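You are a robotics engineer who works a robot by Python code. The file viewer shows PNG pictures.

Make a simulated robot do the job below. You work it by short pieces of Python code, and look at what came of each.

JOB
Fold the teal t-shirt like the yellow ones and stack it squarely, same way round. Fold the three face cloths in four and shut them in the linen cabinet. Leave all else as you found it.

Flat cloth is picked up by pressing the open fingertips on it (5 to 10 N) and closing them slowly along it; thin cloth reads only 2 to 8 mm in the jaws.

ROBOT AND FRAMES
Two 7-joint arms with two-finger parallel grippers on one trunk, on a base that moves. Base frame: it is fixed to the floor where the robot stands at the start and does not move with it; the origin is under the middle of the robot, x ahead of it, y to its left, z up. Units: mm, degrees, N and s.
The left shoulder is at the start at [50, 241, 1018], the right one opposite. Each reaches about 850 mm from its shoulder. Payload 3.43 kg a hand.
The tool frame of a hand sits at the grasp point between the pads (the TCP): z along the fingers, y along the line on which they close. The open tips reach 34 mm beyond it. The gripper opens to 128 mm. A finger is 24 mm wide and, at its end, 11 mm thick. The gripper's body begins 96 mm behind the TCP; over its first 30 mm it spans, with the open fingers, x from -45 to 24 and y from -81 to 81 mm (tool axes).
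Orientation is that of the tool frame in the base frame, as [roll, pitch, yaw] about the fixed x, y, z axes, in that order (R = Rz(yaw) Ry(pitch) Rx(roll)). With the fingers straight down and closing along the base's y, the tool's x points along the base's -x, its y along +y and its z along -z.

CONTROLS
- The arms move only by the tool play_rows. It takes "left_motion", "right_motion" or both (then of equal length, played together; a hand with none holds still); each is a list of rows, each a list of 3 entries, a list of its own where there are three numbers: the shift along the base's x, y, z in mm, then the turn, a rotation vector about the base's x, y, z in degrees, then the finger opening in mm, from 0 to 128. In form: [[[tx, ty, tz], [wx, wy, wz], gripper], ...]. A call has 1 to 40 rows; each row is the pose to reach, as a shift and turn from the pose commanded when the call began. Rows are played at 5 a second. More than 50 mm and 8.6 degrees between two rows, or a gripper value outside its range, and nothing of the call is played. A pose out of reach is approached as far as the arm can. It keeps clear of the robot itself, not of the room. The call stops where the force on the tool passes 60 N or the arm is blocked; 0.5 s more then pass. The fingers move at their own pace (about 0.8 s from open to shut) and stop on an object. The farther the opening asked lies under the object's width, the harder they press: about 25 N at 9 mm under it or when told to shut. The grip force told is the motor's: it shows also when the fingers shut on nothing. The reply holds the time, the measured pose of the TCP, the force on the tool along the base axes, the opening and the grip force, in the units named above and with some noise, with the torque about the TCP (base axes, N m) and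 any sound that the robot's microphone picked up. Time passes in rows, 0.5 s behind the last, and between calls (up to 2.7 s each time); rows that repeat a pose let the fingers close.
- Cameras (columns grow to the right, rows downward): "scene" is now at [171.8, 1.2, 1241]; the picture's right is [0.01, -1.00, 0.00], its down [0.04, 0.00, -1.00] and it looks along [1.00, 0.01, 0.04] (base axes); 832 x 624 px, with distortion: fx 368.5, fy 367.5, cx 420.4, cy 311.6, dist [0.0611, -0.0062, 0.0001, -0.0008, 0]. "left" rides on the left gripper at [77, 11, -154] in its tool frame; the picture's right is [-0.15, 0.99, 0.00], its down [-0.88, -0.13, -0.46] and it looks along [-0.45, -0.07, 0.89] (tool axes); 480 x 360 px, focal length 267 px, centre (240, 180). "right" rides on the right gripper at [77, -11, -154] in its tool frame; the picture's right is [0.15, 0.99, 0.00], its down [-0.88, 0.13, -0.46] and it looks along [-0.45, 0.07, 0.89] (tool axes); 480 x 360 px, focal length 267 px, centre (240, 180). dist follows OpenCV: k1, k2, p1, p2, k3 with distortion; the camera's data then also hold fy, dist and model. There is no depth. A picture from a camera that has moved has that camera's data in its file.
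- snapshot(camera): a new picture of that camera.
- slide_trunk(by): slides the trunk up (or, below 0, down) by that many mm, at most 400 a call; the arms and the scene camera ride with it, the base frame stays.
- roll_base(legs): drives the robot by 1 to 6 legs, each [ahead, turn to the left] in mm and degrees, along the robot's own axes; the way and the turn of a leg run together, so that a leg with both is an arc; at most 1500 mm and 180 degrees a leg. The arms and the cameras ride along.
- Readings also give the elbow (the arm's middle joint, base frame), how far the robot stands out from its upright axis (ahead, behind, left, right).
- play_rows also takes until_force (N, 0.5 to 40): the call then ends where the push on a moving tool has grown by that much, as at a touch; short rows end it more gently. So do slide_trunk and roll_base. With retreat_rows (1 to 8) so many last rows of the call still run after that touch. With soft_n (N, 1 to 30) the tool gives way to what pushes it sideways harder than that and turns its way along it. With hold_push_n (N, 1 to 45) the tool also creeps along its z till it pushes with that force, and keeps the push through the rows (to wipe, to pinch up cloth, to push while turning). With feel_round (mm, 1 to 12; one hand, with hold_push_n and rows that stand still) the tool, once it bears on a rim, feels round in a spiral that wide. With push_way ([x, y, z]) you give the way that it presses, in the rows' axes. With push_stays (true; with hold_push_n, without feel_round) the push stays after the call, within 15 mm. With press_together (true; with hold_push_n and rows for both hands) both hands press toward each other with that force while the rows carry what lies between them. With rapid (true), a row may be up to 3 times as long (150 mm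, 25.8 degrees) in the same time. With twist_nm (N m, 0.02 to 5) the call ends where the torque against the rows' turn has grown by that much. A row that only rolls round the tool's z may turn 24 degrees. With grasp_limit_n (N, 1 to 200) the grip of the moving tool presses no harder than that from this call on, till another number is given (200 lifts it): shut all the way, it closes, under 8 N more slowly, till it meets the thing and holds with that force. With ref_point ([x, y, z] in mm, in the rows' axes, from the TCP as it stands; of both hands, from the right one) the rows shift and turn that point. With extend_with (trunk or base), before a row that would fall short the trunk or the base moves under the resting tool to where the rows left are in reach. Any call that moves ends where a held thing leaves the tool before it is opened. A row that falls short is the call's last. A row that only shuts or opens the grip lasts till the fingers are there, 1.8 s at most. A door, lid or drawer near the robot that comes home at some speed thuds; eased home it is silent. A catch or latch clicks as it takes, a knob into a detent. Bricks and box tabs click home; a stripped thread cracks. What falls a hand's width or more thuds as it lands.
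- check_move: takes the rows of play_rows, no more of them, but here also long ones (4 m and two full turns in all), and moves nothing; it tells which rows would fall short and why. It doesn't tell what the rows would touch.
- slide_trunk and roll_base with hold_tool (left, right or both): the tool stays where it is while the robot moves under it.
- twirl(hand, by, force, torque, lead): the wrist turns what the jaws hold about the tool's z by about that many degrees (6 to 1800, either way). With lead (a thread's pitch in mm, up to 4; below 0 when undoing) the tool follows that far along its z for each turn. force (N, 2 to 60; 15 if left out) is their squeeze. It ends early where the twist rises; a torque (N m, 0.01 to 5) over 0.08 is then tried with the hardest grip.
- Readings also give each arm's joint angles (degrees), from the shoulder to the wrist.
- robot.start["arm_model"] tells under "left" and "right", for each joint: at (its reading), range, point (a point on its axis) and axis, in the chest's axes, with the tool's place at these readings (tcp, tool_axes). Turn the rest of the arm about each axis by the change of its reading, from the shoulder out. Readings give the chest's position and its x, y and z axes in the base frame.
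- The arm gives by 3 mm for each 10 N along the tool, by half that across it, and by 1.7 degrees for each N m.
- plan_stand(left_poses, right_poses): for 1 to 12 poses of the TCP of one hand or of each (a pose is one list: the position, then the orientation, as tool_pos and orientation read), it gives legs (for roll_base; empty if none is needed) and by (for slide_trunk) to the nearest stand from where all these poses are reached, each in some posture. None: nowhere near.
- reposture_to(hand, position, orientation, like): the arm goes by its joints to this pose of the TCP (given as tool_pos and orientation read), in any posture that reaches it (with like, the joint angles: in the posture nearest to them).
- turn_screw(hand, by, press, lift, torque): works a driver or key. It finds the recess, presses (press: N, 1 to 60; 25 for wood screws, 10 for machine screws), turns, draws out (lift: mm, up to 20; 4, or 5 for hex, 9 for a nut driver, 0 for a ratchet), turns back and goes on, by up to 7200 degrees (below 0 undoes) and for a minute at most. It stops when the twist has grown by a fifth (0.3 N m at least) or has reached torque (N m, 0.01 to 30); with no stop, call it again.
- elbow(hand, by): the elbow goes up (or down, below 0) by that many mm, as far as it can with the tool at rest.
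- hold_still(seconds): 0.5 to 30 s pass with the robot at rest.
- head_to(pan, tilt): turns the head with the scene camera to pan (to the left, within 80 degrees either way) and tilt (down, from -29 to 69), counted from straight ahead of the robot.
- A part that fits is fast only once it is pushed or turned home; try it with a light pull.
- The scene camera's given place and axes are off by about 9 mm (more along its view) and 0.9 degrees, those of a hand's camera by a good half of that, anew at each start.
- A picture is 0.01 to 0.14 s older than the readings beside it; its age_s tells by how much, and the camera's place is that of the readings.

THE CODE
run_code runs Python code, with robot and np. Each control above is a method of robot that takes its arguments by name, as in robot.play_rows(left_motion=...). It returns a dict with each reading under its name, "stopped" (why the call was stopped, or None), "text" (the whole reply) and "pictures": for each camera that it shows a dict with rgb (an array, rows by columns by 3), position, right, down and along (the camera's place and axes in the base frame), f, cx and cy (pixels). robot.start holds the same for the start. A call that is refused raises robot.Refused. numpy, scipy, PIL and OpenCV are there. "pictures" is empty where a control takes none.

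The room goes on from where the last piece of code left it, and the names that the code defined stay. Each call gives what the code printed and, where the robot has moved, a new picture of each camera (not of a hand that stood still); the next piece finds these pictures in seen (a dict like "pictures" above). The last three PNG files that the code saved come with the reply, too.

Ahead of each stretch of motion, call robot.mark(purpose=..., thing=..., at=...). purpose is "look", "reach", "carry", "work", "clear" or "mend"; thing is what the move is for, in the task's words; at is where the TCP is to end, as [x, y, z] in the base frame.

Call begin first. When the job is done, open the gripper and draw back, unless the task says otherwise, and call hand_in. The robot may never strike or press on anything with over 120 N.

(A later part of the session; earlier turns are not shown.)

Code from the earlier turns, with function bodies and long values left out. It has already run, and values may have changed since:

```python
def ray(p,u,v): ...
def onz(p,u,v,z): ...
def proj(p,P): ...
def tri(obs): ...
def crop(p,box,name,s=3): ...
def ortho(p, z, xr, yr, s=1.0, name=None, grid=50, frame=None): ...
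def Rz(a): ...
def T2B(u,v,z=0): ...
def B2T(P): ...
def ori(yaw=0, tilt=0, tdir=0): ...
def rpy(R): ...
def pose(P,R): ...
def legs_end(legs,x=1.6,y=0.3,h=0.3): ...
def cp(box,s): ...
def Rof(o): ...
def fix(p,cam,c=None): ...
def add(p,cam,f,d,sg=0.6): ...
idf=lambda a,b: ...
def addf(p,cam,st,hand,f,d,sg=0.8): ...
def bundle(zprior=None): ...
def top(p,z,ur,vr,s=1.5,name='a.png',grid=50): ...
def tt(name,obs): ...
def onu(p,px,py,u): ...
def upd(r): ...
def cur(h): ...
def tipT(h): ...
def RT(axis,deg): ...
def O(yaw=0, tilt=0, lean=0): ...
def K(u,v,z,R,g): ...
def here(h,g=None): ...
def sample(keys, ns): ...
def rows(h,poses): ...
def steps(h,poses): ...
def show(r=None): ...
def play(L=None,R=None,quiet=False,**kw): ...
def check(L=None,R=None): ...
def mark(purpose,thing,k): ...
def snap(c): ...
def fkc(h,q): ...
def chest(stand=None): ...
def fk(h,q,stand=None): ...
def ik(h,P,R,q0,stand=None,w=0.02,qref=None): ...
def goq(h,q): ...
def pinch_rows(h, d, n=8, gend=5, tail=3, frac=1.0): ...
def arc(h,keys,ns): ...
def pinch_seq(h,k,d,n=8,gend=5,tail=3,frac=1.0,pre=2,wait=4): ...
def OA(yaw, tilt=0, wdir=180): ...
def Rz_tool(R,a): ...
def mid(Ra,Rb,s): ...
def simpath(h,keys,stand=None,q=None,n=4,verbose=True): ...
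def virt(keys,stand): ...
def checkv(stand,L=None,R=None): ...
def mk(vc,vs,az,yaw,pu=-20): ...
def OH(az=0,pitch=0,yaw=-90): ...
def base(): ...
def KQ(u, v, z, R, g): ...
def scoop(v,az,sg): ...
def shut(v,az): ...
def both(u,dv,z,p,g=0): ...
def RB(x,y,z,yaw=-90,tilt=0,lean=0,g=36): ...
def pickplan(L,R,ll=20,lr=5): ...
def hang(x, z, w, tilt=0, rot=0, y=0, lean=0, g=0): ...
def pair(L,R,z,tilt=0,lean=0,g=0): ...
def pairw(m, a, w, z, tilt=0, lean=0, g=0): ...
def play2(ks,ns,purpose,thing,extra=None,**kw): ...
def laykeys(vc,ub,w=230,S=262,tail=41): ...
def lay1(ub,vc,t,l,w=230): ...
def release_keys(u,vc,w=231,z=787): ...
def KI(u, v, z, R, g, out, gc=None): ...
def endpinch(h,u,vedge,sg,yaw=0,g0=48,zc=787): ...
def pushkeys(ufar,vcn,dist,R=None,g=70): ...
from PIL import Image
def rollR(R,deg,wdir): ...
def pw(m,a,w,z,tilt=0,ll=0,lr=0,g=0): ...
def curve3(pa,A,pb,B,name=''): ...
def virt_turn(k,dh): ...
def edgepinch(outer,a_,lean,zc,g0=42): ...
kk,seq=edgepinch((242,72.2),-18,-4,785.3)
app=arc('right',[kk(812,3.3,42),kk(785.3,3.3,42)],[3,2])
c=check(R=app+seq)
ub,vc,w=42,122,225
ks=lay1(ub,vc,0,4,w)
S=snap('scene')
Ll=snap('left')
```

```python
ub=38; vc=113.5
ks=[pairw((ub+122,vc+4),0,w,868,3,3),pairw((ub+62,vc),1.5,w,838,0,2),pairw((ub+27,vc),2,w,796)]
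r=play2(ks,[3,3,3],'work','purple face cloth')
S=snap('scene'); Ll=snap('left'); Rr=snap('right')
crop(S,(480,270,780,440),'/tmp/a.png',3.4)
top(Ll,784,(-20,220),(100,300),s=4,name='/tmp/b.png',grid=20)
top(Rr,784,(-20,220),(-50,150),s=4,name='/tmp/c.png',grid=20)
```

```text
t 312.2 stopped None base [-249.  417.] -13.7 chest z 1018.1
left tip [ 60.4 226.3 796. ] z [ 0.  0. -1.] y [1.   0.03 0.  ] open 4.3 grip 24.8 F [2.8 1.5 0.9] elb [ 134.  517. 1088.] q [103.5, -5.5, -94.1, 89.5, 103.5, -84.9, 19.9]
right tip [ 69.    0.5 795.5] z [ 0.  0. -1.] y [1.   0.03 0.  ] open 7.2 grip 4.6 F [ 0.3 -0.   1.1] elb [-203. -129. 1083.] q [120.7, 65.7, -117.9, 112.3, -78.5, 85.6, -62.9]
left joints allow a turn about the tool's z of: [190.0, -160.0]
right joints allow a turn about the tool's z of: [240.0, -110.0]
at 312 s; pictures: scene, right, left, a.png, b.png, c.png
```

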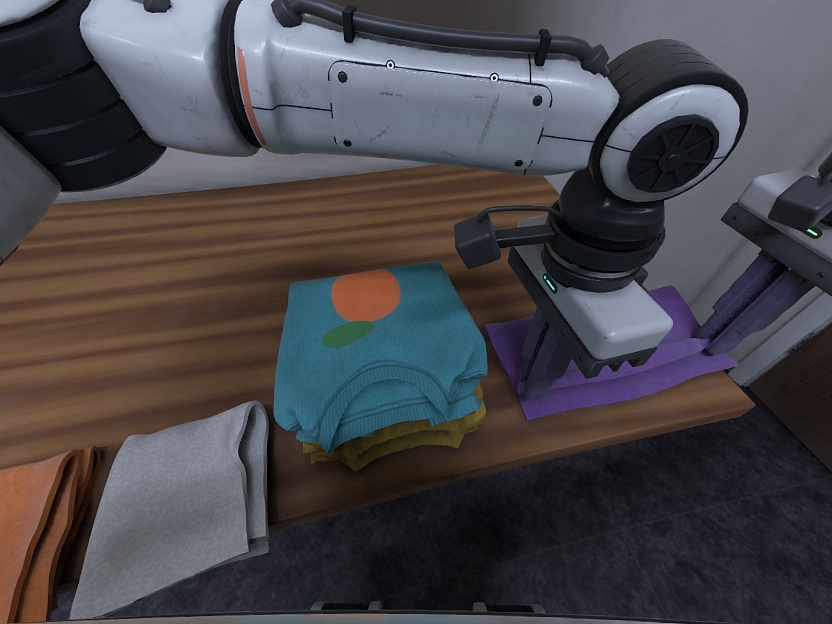

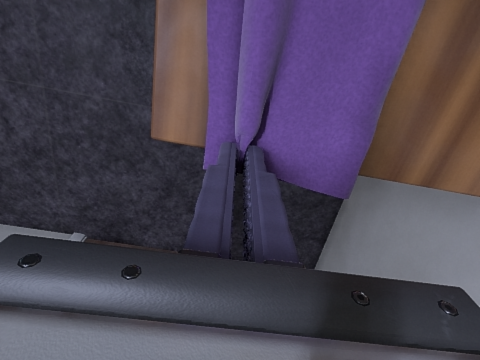

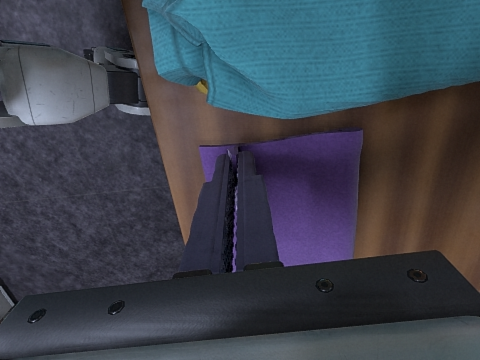

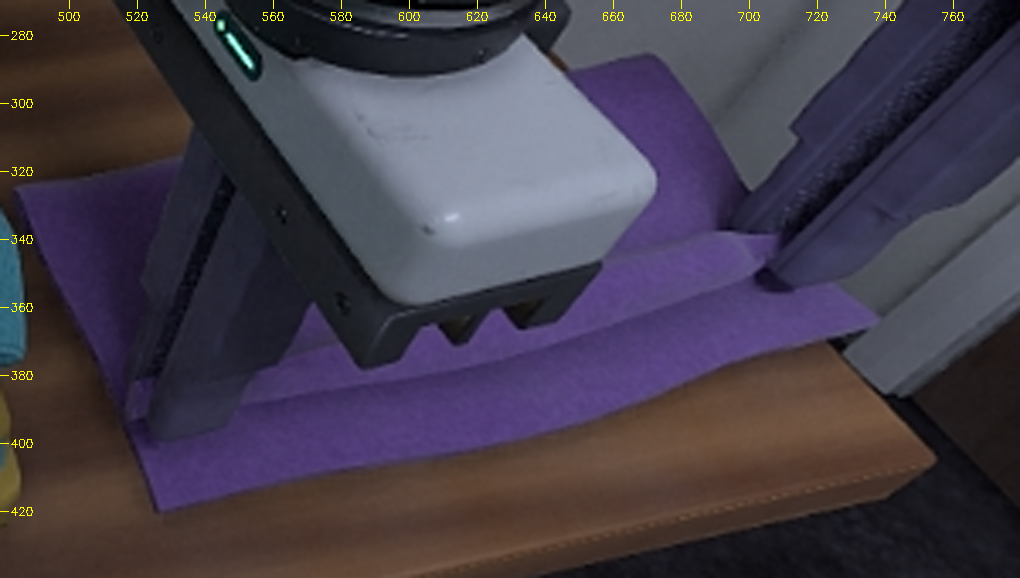

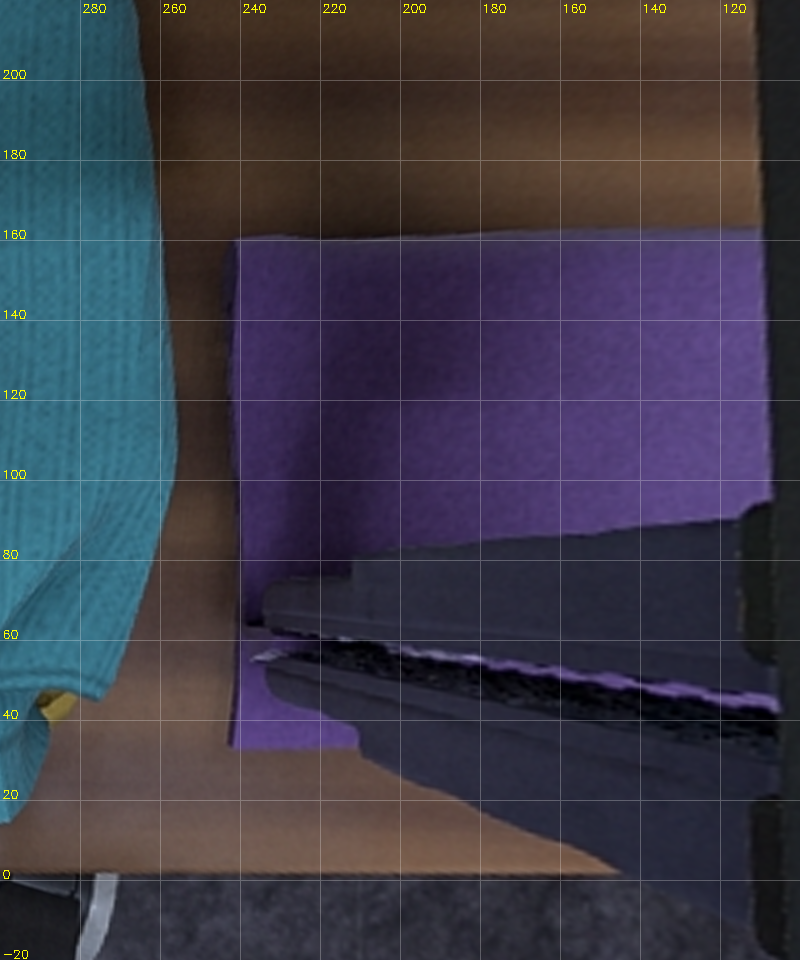

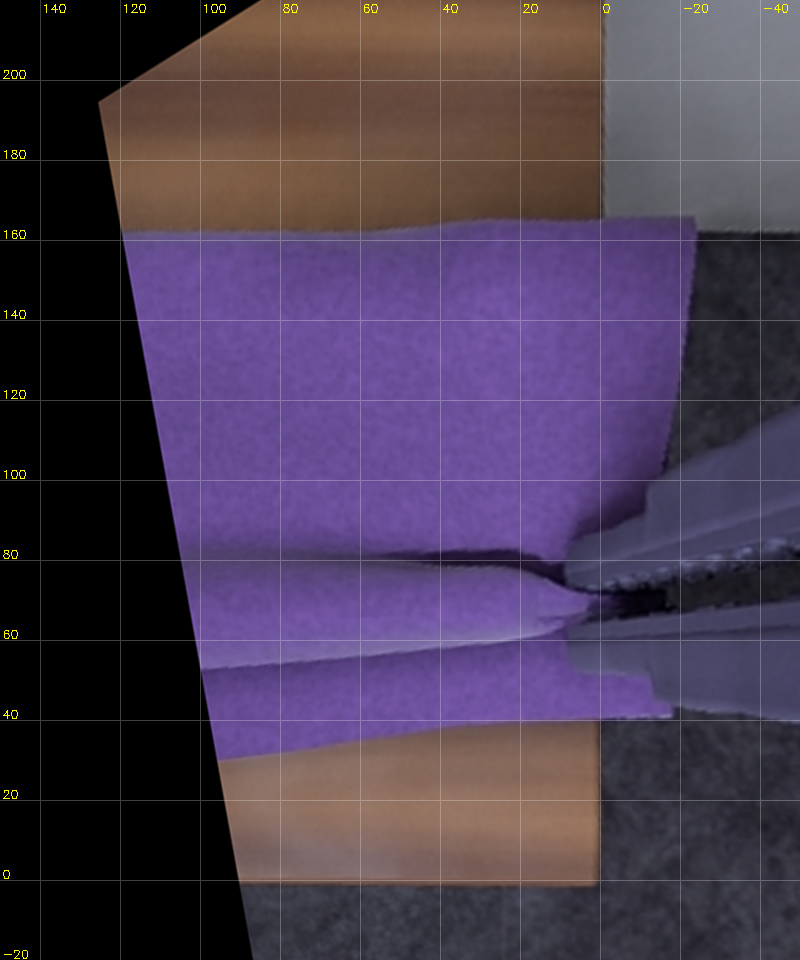

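```python
from PIL import ImageEnhance
def cropb(p,box,name,s,g=0.7):
    crop(p,box,name,s); im=np.asarray(Image.open(name).convert('RGB'))/255.; Image.fromarray((np.clip(im**g*1.1,0,1)*255).astype('uint8')).save(name)
cropb(Rr,(190,0,330,190),'/tmp/a.png',5); cropb(Ll,(190,120,290,200),'/tmp/b.png',9); cropb(S,(630,310,750,390),'/tmp/c.png',8)
```

```text
at 312 s; pictures: a.png, b.png, c.png
```

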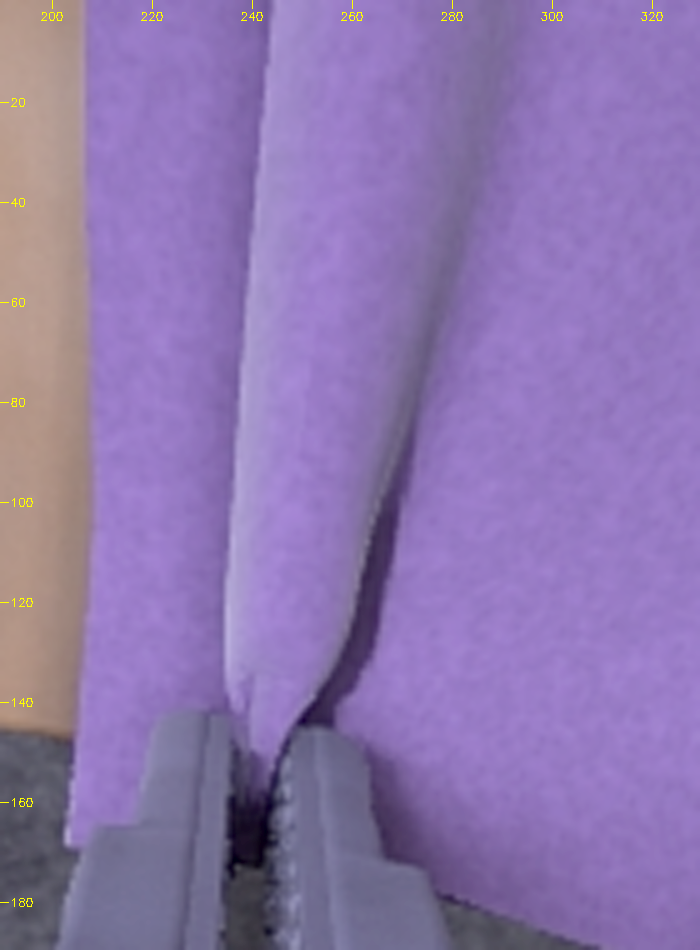

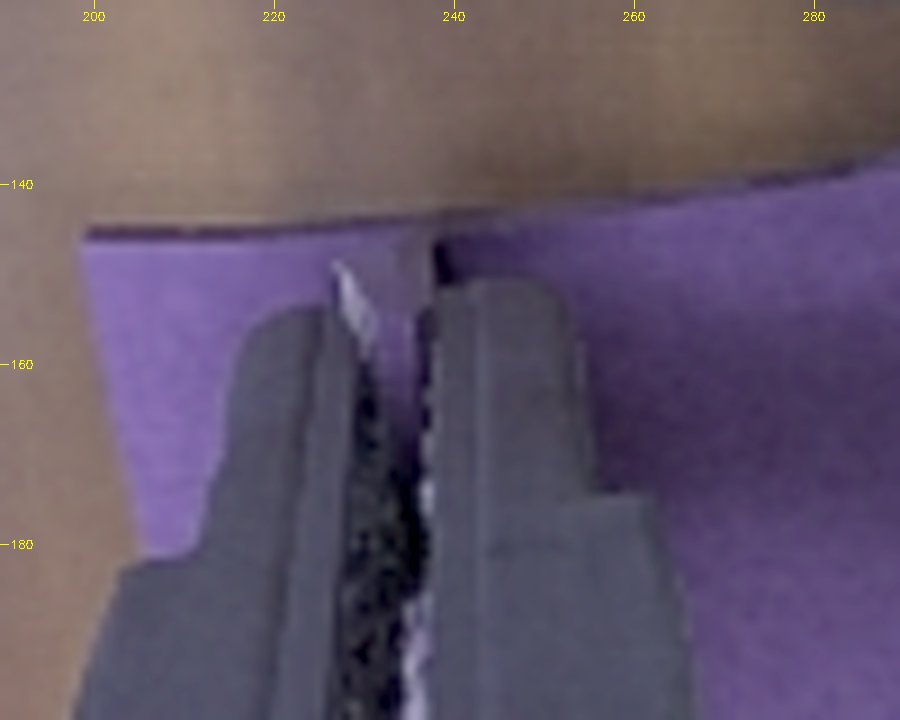

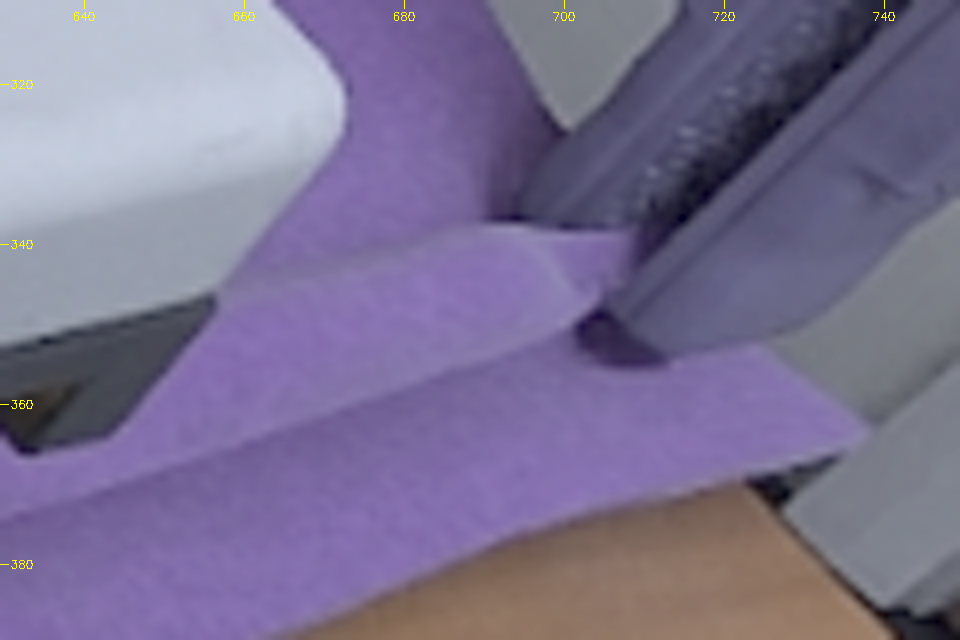

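```python
u0=ub+27
rk=[pairw((u0-1,vc),2,w,794),pairw((u0-5,vc),2,w,794,g=15),pairw((u0-11,vc),2,w,793,g=27),pairw((u0-18,vc),2,w,793,g=42),pairw((u0-20,vc),2,w,818,g=44)]
L1=[k[0] for k in rk]; R1=[k[1] for k in rk]
L2=sample([L1[-1],K(42,226,900,O(-90,0,2),44),K(55,330,945,O(-80,8,5),44),K(70,470,950,O(-70,15,8),44)],[3,4,5])
R2=sample([R1[-1],K(52,-5,845,O(-72,0,-5),46),K(98,-48,835,O(0,0,-35),46)],[3,9])
c=check(L=L1+L2,R=R1+R2); print(steps('left',L1+L2),steps('right',R1+R2))
if 'short' not in c['text'] and steps('right',R1+R2)[1]<8.6:
    mark('clear','purple face cloth',R2[-1]); play(L=L1+L2,R=R1+R2)
    S=snap('scene'); Rr=snap('right')
    top(S,786,(-40,260),(-60,320),s=2.5,name='/tmp/a.png',grid=20)
    top(Rr,786,(-20,220),(-60,200),s=4,name='/tmp/b.png',grid=20)
```

```text
right hand would fall short: row 17 (row 17: joint 6, 7 at its end (1 is at the shoulder); short by 5.0 mm and 3.0 degrees; another posture of the arm reaches the last pose; with extend_with the robot looks for a place from which the rows are in reach)
(np.float64(36.01432143735106), np.float64(3.325928738387433)) (np.float64(25.079872407968907), np.float64(8.579207565360507))
at 312 s; pictures: scene
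```

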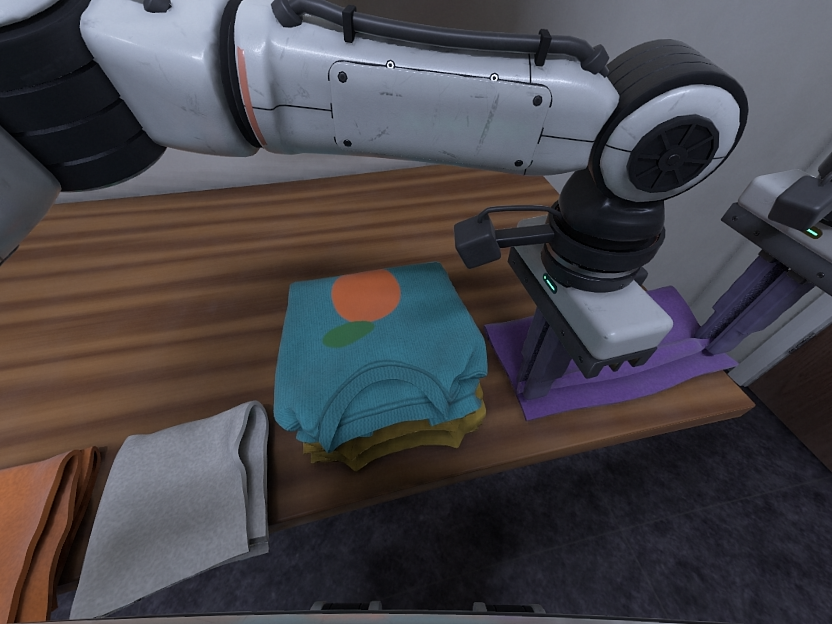

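```python
for tl,ln in ((0,-35),(0,-45),(20,-50),(30,-60),(40,-60),(45,-75)):
    Rg=O(-180,tl,ln)
    ks=[K(52,-5,845,O(-110,5,-5),46),K(90,-48,835,O(-180,tl,-30),46),KQ(100,-6,776,Rg,40),K(100,40,860,O(-180,tl,-30),0),K(100,130,890,O(-180,tl,5),0),K(100,222,804,O(-180,tl,27),0)]
    print(tl,ln,robot.check_move(left_motion=rows('left',[K(42,226,900,O(-90,0,2),44)]+[K(70,520,950,O(-70,15,8),44)]*5),right_motion=rows('right',ks))['text'][:300])
simpath('right',ks)
```

```text
0 -35 every row is in reach
0 -45 every row is in reach
20 -50 every row is in reach
30 -60 every row is in reach
40 -60 right hand would fall short: row 5, 6 (row 5: joint 4 at its end (1 is at the shoulder); short by 43.0 mm and 15.0 degrees; another posture of the arm reaches the last pose; with extend_with the robot looks for a place from which the rows are in reach)
45 -75 right hand would fall short: row 5, 6 (row 5: joint 4 at its end (1 is at the shoulder); short by 63.0 mm and 22.0 degrees; the last pose is in reach with the trunk moved by 100.0 mm; with extend_with the robot looks for a place from which the rows are in reach)
right [ 49.  -8. 879.] [ 128.   74. -115.  115.  -74.   90.  -45.] 0.0 elb [-249. -136. 1073.] wr [  29.  -28. 1113.]
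right [ 66. -60. 856.] [ 124.  109. -119.  117.  -68.   54.    1.] 0.0 elb [-397. -104.  962.] wr [-101. -144. 1000.]
right [ 76. -24. 802.] [ 116.   95. -146.   98.    3.   52.  -40.] 0.0 elb [-345. -129.  995.] wr [ -91. -185.  845.]
right [ 76.  28. 881.] [ 106.  104. -102.  133.  -78.   44.   23.] 0.0 elb [-384. -115.  999.] wr [ -91.  -56. 1025.]
right [ 76. 132. 914.] [ 137.   61. -116.  143. -102.   69.   69.] 35.6 elb [-208. -113. 1136.] wr [ -49.  141. 1107.]
right [ 76. 233. 825.] [ 133.   -4. -125.  143. -115.   81.  123.] 41.6 elb [ -24.  151. 1218.] wr [-86. 315. 974.]
at 312 s; pictures: scene
```

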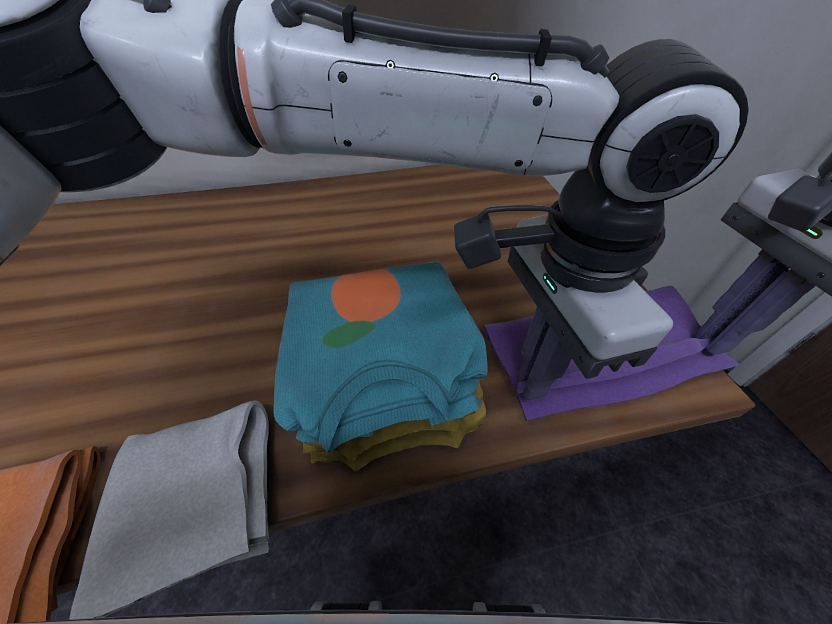

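```python
L2=sample([L1[-1],K(42,226,900,O(-90,0,2),44),K(55,340,945,O(-80,8,5),44),K(70,520,950,O(-70,15,8),44)],[3,4,6])
R2=sample([R1[-1],K(52,-5,845,O(-108,0,-5),46),K(96,-48,830,O(-180,15,-38),46)],[3,10])
c=check(L=L1+L2,R=R1+R2); print(steps('left',L1+L2),steps('right',R1+R2))
if 'short' not in c['text'] and steps('right',R1+R2)[1]<8.6:
    mark('clear','purple face cloth',R2[-1]); play(L=L1+L2,R=R1+R2)
    S=snap('scene'); Rr=snap('right')
    top(S,786,(-40,260),(-60,320),s=2.5,name='/tmp/a.png',grid=20)
    top(Rr,786,(-20,220),(-60,200),s=4,name='/tmp/b.png',grid=20)
```

```text
every row is in reach
(np.float64(39.183560283419574), np.float64(3.325928738387433)) (np.float64(25.079872407968907), np.float64(8.329021271644779))
t 316.8 stopped None base [-249.  417.] -13.7 chest z 1018.2
left tip [ 70.3 520.4 950. ] z [ 0.26 -0.13 -0.96] y [0.91 0.37 0.2 ] open 44.9 grip 0.1 F [ 0.5  0.9 -1.1] elb [  70.  836. 1125.] q [121.8, 55.4, -70.5, 138.9, 120.7, -99.9, 34.4]
right tip [ 95.8 -46.7 830. ] z [ 0.25  0.6  -0.76] y [ 0.   -0.79 -0.62] open 45.4 grip 0.1 F [-0.4  0.2  0.2] elb [-265. -141. 1044.] q [118.0, 79.3, -120.0, 85.4, -44.8, 79.6, -8.8]
left joints allow a turn about the tool's z of: [210.0, -150.0]
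right joints allow a turn about the tool's z of: [180.0, -160.0]
at 317 s; pictures: scene, right, left, a.png, b.png
```

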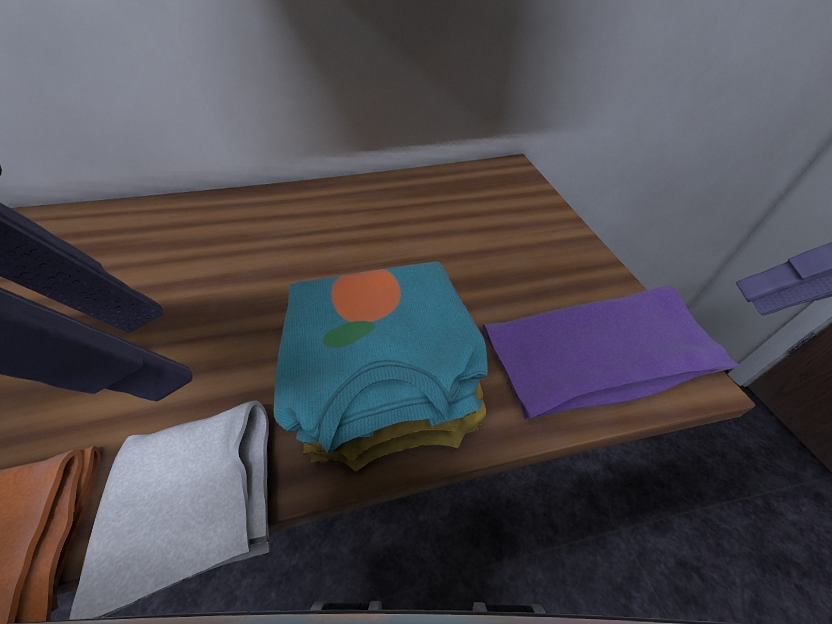

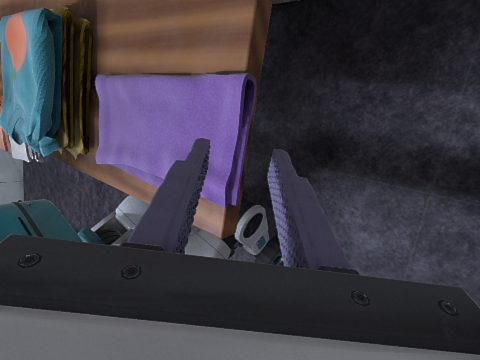

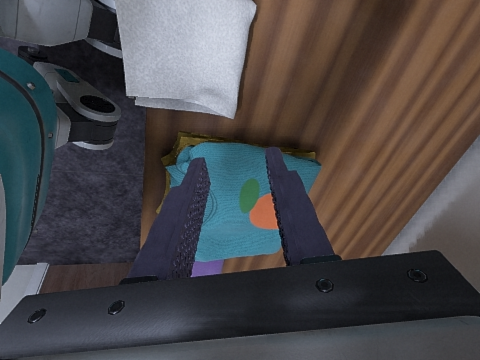

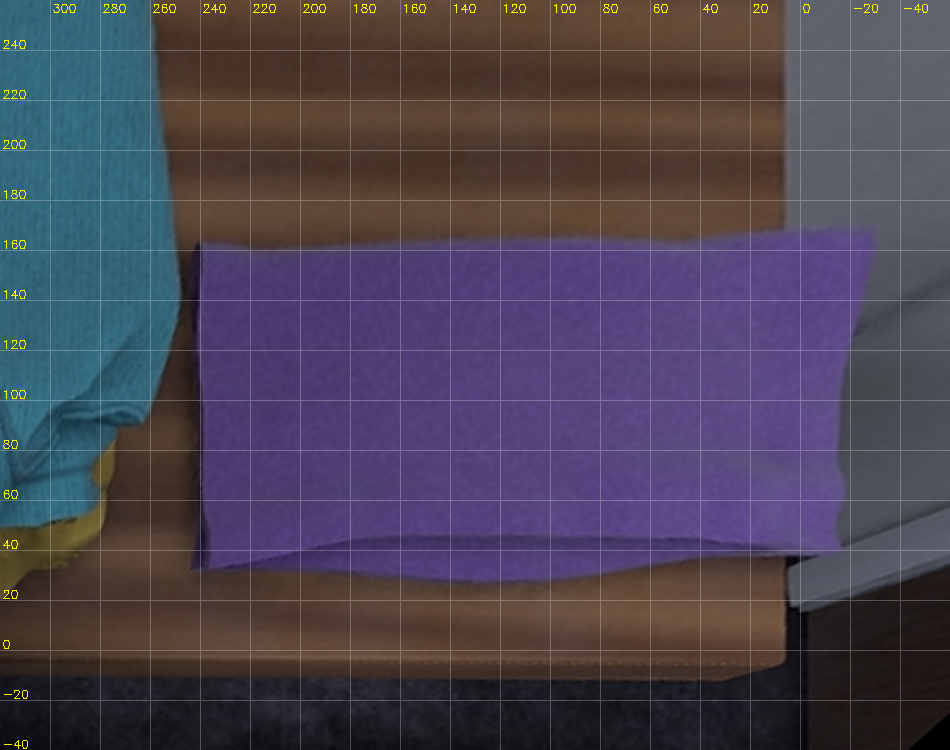

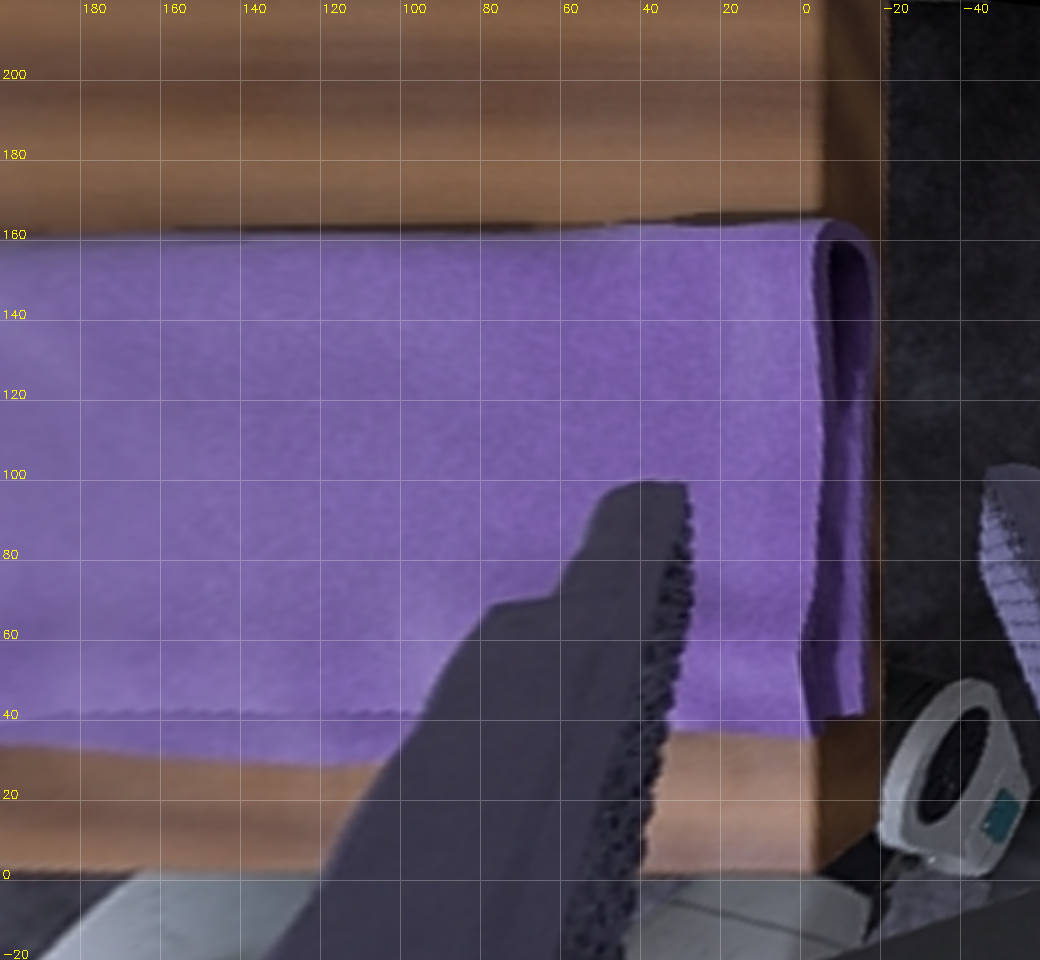

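```python
cropb(Rr,(190,50,290,230),'/tmp/a.png',5); cropb(S,(640,270,770,420),'/tmp/b.png',6); cropb(Rr,(0,0,140,180),'/tmp/c.png',5)
```

```text
at 317 s; pictures: a.png, b.png, c.png
```

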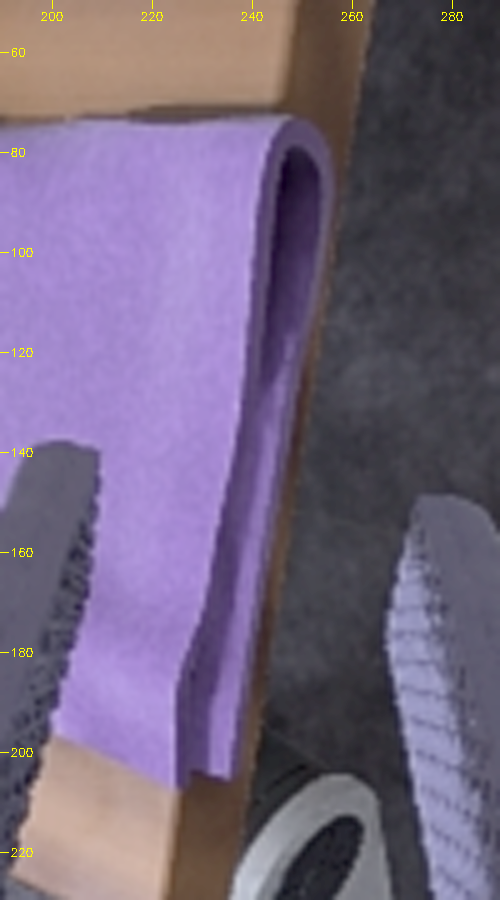

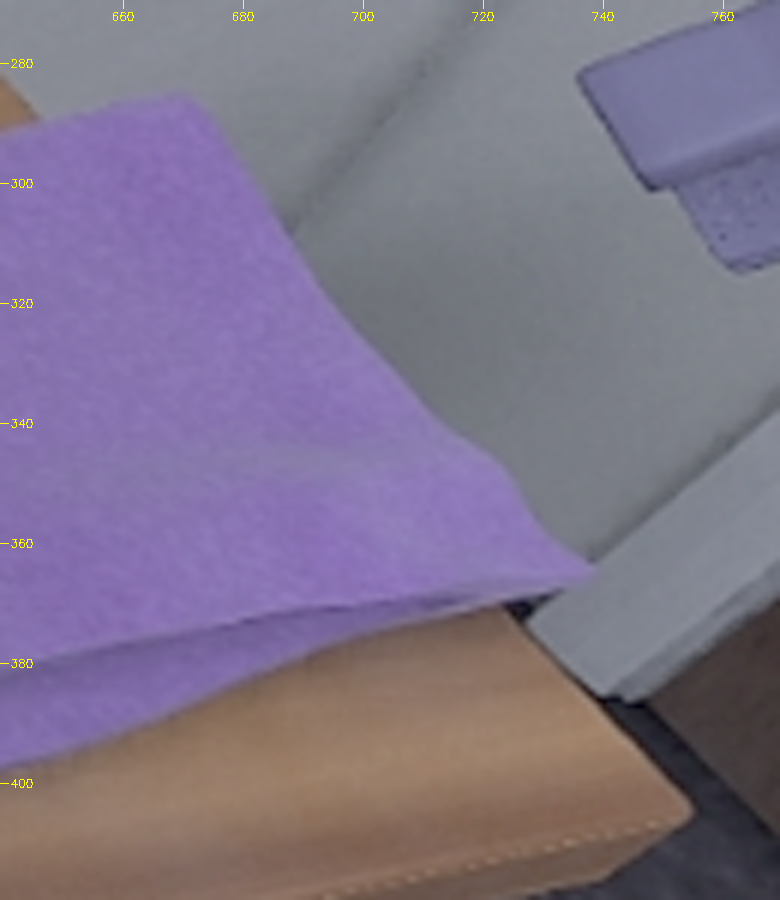

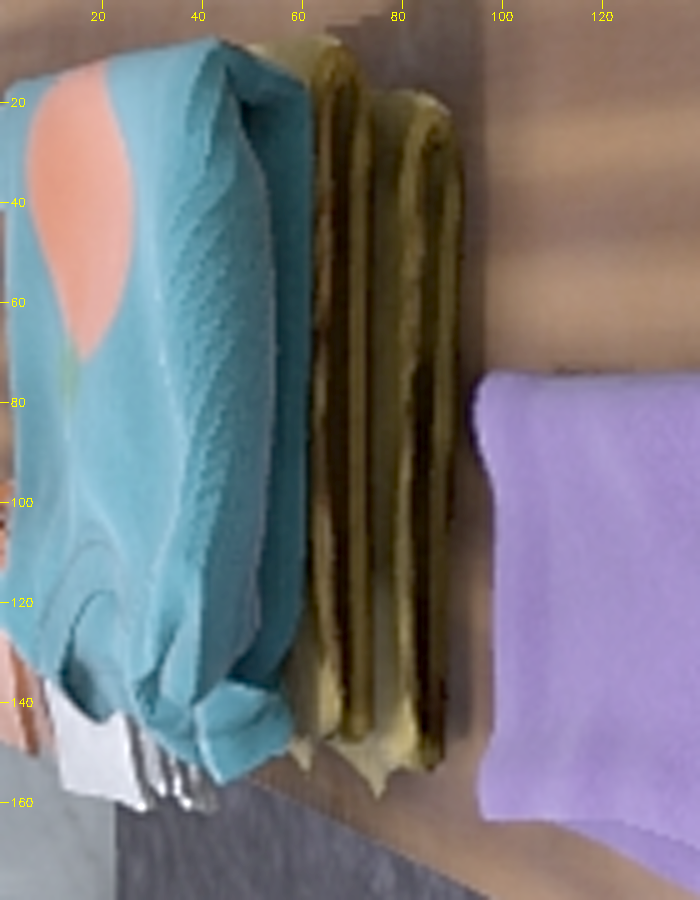

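```python
tt('bottom corner',[(S,738.5,365.3),(Rr,234.5,205.3)])
tt('far fold',[(S,670,285),(Rr,246,73.5)])
tt('table corner',[(S,754.5,405),(Rr,220.5,236)])
tt('left near',[(S,529,418),(Rr,96,163.5)])
tt('left far',[(S,485,325),(Rr,96.5,75)])
curve3(S,[(693,316),(704,331),(714,341)],Rr,[(241,95),(238.5,125),(235,145),(230.5,170),(225,186)],'top edge')
for px in ((247,67),(238.5,130),(225,210)): print(B2T(onz(Rr,*px,779)).round(1))
for px in ((254,105),(247,140),(241,175)): print(B2T(onz(Rr,*px,780)).round(1))
print(B2T(Rr['position']))
```

```text
bottom corner [ 40.4 -14.8 785.8] [1.0, 1.0]
far fold [161.  -15.5 797.7] [1.2, 1.2]
table corner [ -1.5   1.8 779.5] [1.9, 1.9]
left near [ 29.8 241.9 794.9] [0.7, 0.7]
left far [155.2 243.1 796.7] [1.7, 1.7]
top edge (693, 316) [109.  -10.8 793.3] [0.0, 0.0]
top edge (704, 331) [ 86.8  -8.5 791.6] [0.0, 0.0]
top edge (714, 341) [ 71.1  -7.5 792.5] [0.0, 0.0]
[171.9  -0.9 779. ]
[113.7  -1.3 779. ]
[ 30.1   1.5 779. ]
[138.5 -15.7 780. ]
[105.8 -13.7 780. ]
[ 71.2 -12.8 780. ]
[ 120.956 -160.061  991.808]
at 317 s; pictures: none, as the robot has not moved
```

```python
Rg=O(-180,5,-40); o=[0,-1,0]; uu=99
ku=lambda v,z,g,gc=None: KI(uu,v,z,Rg,g,o,gc)
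seq=arc('right',[ku(6,810,46),ku(22,796,46),ku(27,787.3,44)],[2,1,1])+[ku(27,787,44)]
gp=44
for v_,z_,g in ((24,787,38),(20,787,33),(16.5,788,28),(13,789.5,23),(10,791,17),(6,793,10),(3,795,0),(3,795,0),(3,795,0)):
    seq.append(ku(v_,z_,max(0.4*gp+0.6*g,7),g)); gp=g
for k in seq:
    y=k[1][:,1]*np.sign(k[1][2,1]); print(B2T(k[0]+k[1]@[0,0,34]-y*k[2]/2).round(1),k[2],end='; ')
fl=[K(uu,30,850,O(-180,5,-25),0),K(uu,130,890,O(-180,5,5),0),K(uu,218,804,O(-180,5,27),0)]
c=check(R=seq+fl); print(steps('right',seq))
if 'short' not in c['text']:
    mark('reach','purple face cloth',seq[-1]); play(R=seq)
    S=snap('scene'); Rr=snap('right'); cropb(Rr,(60,20,320,230),'/tmp/a.png',4); cropb(S,(480,240,800,440),'/tmp/b.png',3)
```

```text
[ 98.  -46.5 797. ] 46.0; [ 99.  -29.2 780.4] 46.0; [ 99.  -13.2 766.4] 46.0; [ 99.   -6.7 759. ] 44.0; [ 99.   -6.7 758.7] 44.0; [ 99.   -6.  761.8] 38.0; [ 99.   -6.  765.1] 33.0; [ 99.   -5.7 769.4] 28.0; [ 99.   -5.4 774.1] 23.0; [ 99.   -3.9 779.3] 17.0; [ 99.   -2.7 785.7] 10.0; [ 99.    0.3 792.8] 0.0; [ 99.    0.3 792.8] 0.0; [ 99.    0.3 792.8] 0.0; every row is in reach
(np.float64(25.63817658737394), np.float64(4.903163408996754))
t 319.7 stopped None base [-249.  417.] -13.7 chest z 1018.3
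left tip [ 70.2 520.3 950.1] z [ 0.26 -0.13 -0.96] y [0.91 0.37 0.2 ] open 44.9 grip 0.1 F [-0.2  1.6 -1. ] elb [  70.  836. 1125.] q [121.8, 55.4, -70.5, 138.9, 120.7, -99.8, 34.4]
right tip [ 98.9   0.4 793.3] z [ 0.09  0.64 -0.76] y [-0.   -0.76 -0.64] open 6.1 grip 12.1 F [-1.2  0.5 -2.5] elb [-219. -137. 1053.] q [112.2, 70.4, -122.9, 84.2, -40.3, 78.6, -9.5]
right joints allow a turn about the tool's z of: [190.0, -170.0]
at 320 s; pictures: scene, right, a.png, b.png
```

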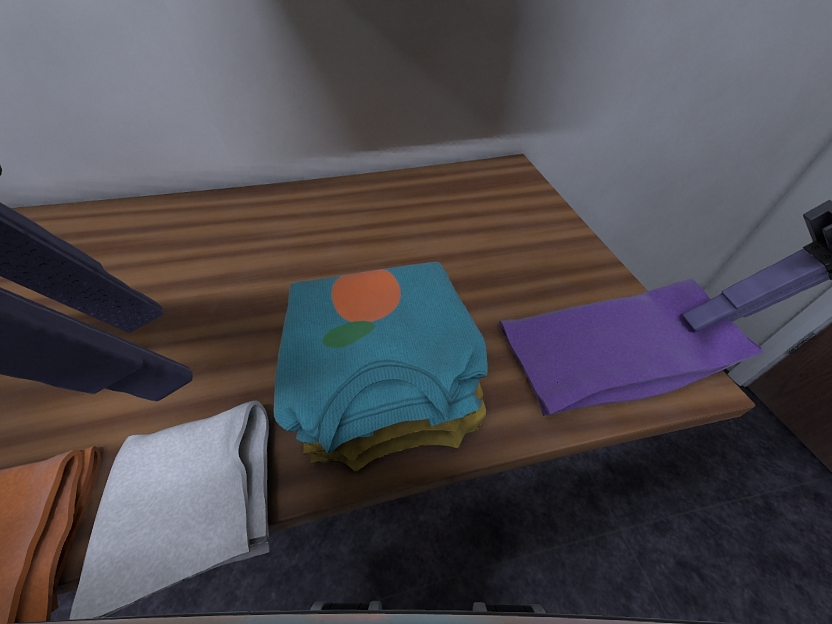

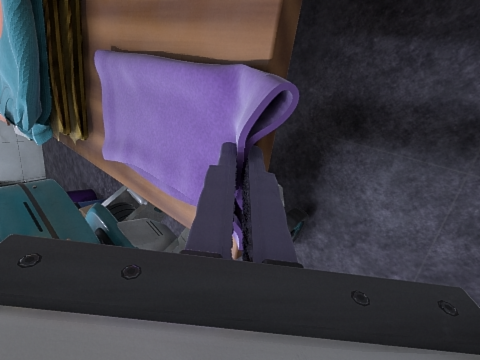

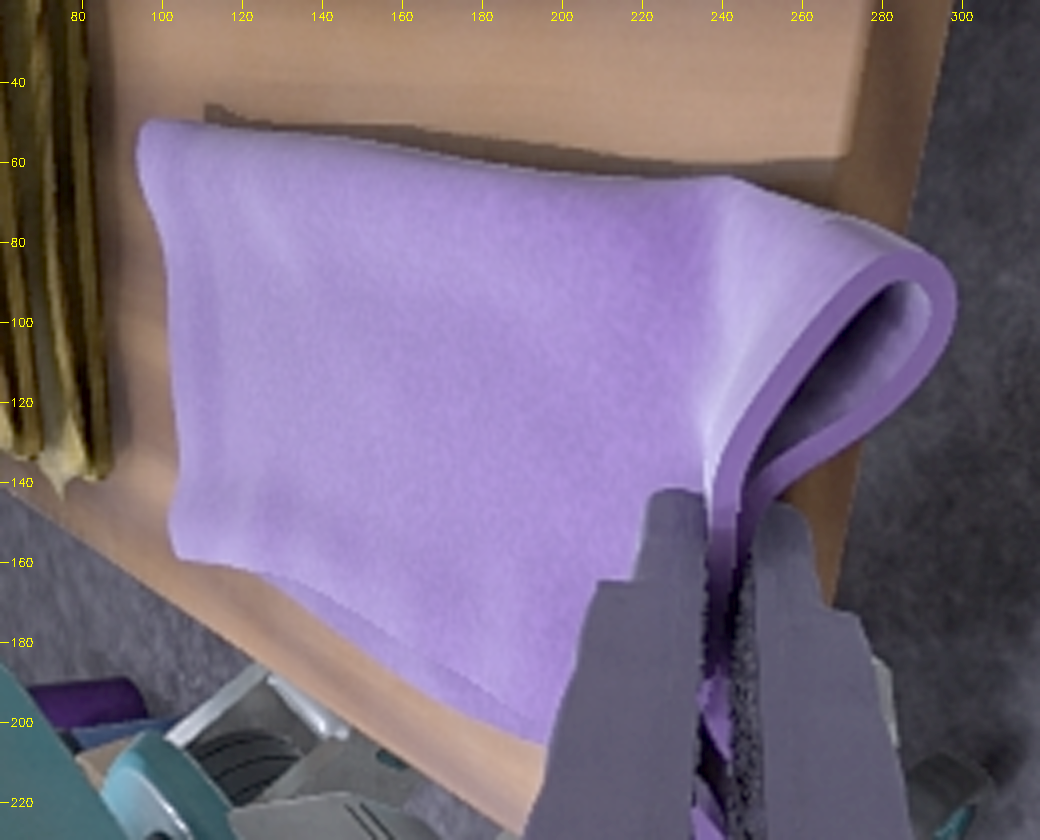

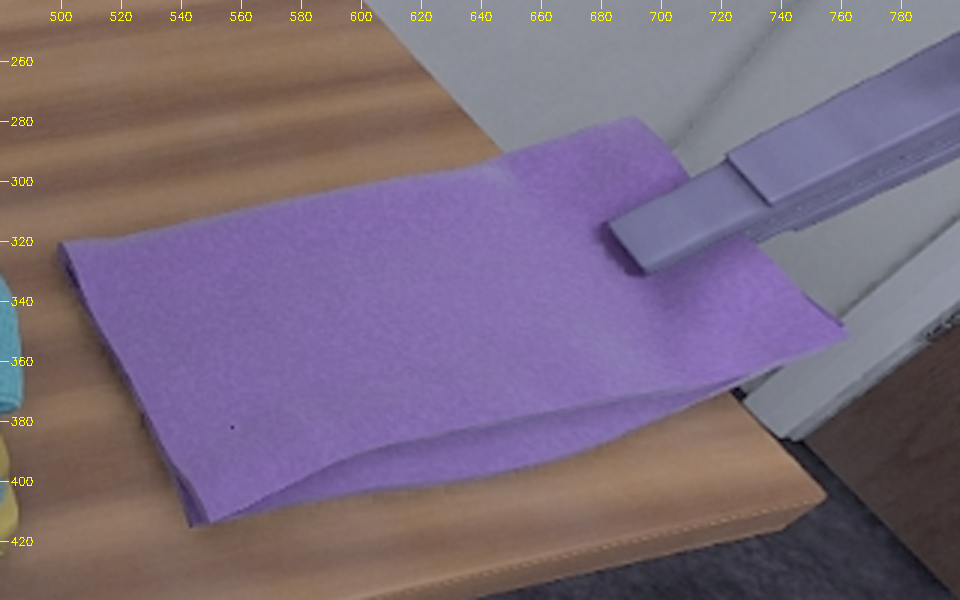

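```python
keys=[K(uu,v_,z_,O(-180,t_,l_),0) for v_,z_,t_,l_ in ((14,829,5,-28),(52,868,4,-13),(106,882,3,2),(143,868,2,14),(176,840,1,22),(194,804,0,27))]
seq=arc('right',keys,[2,2,2,2,2,2])
c=check(R=seq); print(steps('right',seq))
if 'short' not in c['text']:
    mark('work','purple face cloth',seq[-1]); play(R=seq)
    S=snap('scene'); Rr=snap('right'); top(Rr,792,(-20,220),(60,300),s=4,name='/tmp/a.png',grid=20); cropb(S,(460,260,700,440),'/tmp/b.png',4)
```

```text
every row is in reach
(np.float64(33.1120476901868), np.float64(7.516553097321106))
t 322.6 stopped None base [-249.  417.] -13.7 chest z 1018.1
left tip [ 70.2 519.8 950.1] z [ 0.26 -0.13 -0.96] y [0.91 0.37 0.2 ] open 44.9 grip 0.2 F [ 0.9  2.3 -1.9] elb [  70.  836. 1125.] q [121.8, 55.3, -70.5, 138.9, 120.7, -99.9, 34.5]
right tip [ 99.  194.  803.6] z [ 0.   -0.45 -0.89] y [ 0.01 -0.89  0.45] open 6.1 grip 12.1 F [ 0.2 -1.3  1. ] elb [ -21.   87. 1198.] q [127.4, 7.1, -123.0, 108.4, -67.9, 82.3, 69.6]
right joints allow a turn about the tool's z of: [120.0, -240.0]
at 323 s; pictures: scene, right, a.png, b.png
```

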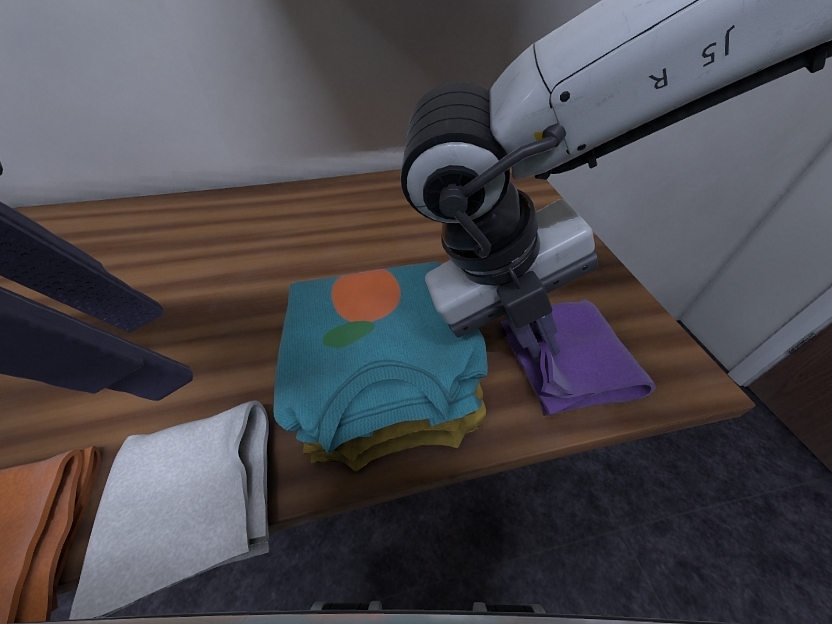

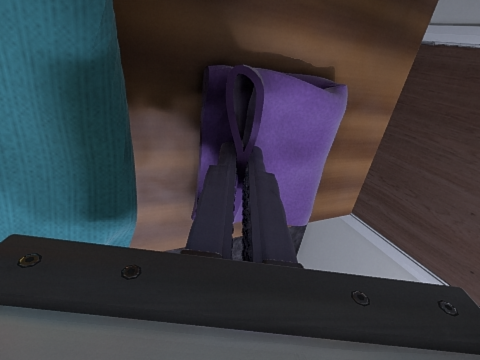

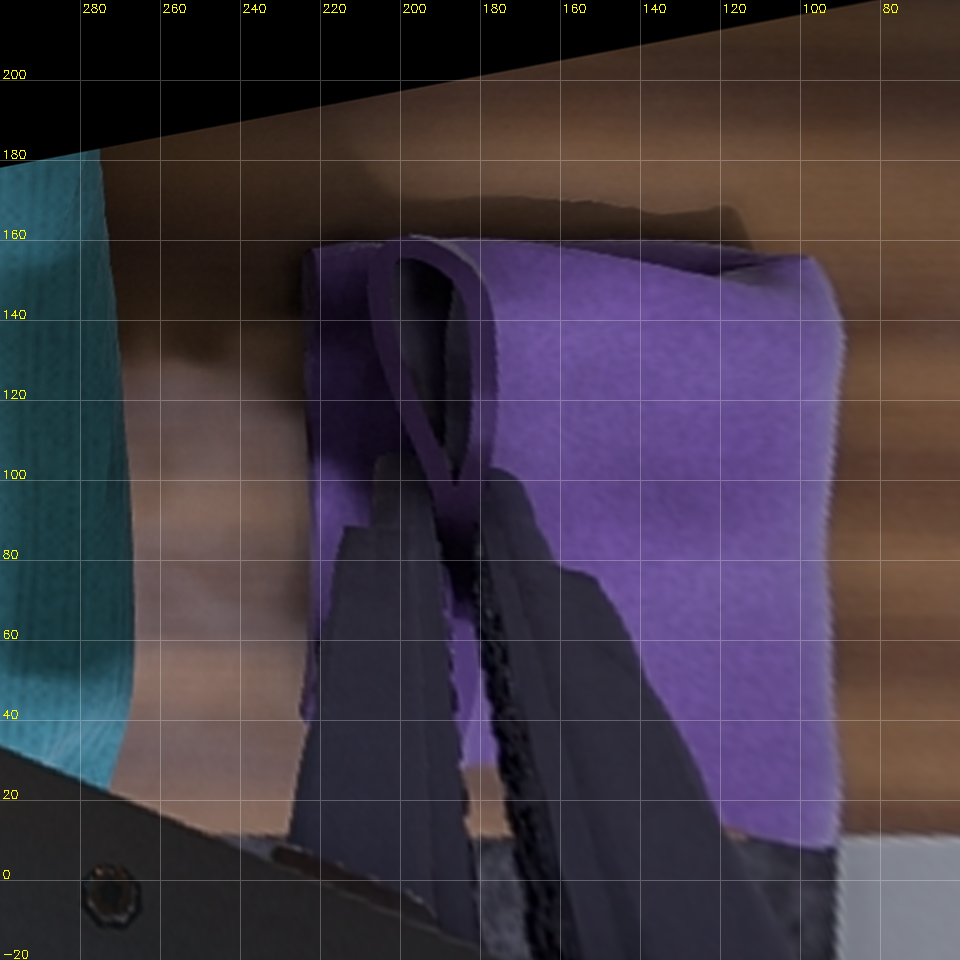

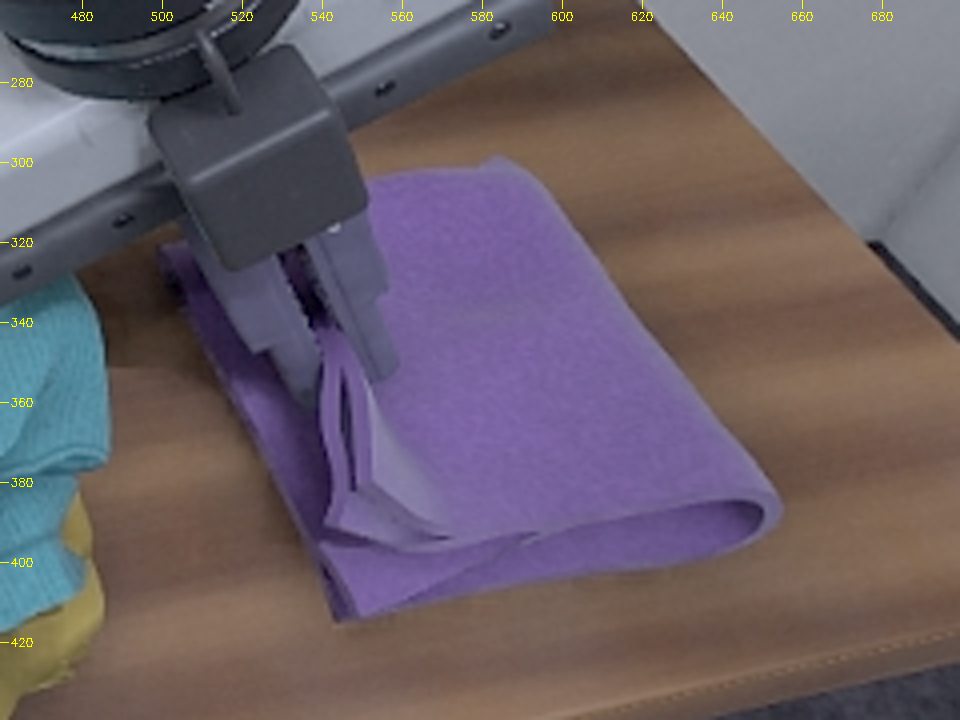

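```python
o=[0,1,0]; Rl=lambda l: O(-180,0,l)
rel=[K(uu+1,199,803,Rl(27),0),KI(uu+1,197,804,Rl(21),16,o),KI(uu+1,198,804,Rl(14),28,o),KI(uu+1,199,804,Rl(7),36,o),KI(uu+1,202,805,Rl(2),37,o),KI(uu+2,203,815,Rl(0),37,o),KI(uu+4,200,845,Rl(0),40,o)]
seq=rel+sample([rel[-1],K(145,190,862,Rl(0),60),K(188,160,850,Rl(0),70)],[2,2])
c=check(R=seq); print(steps('right',seq))
if 'short' not in c['text']:
    mark('clear','purple face cloth',seq[-1]); play(R=seq)
    S=snap('scene'); Rr=snap('right'); top(Rr,792,(-20,220),(60,300),s=4,name='/tmp/a.png',grid=20); cropb(S,(460,260,700,440),'/tmp/b.png',4)
```

```text
every row is in reach
(np.float64(30.10398644698074), np.float64(6.999999999999999))
t 325.2 stopped None base [-249.  417.] -13.7 chest z 1017.5
left tip [ 70.2 520.  950.1] z [ 0.26 -0.13 -0.96] y [0.91 0.37 0.2 ] open 44.9 grip 0.0 F [ 1.7  0.8 -0.5] elb [  70.  836. 1125.] q [121.9, 55.3, -70.4, 138.8, 120.7, -99.9, 34.4]
right tip [187.9 159.9 850.2] z [ 0. -0. -1.] y [ 0. -1.  0.] open 70.3 grip 0.0 F [-1.   0.4  0.2] elb [ -54.  -13. 1161.] q [122.3, 27.4, -117.3, 89.8, -61.3, 80.4, 39.0]
right joints allow a turn about the tool's z of: [150.0, -210.0]
at 325 s; pictures: scene, right, a.png, b.png
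```

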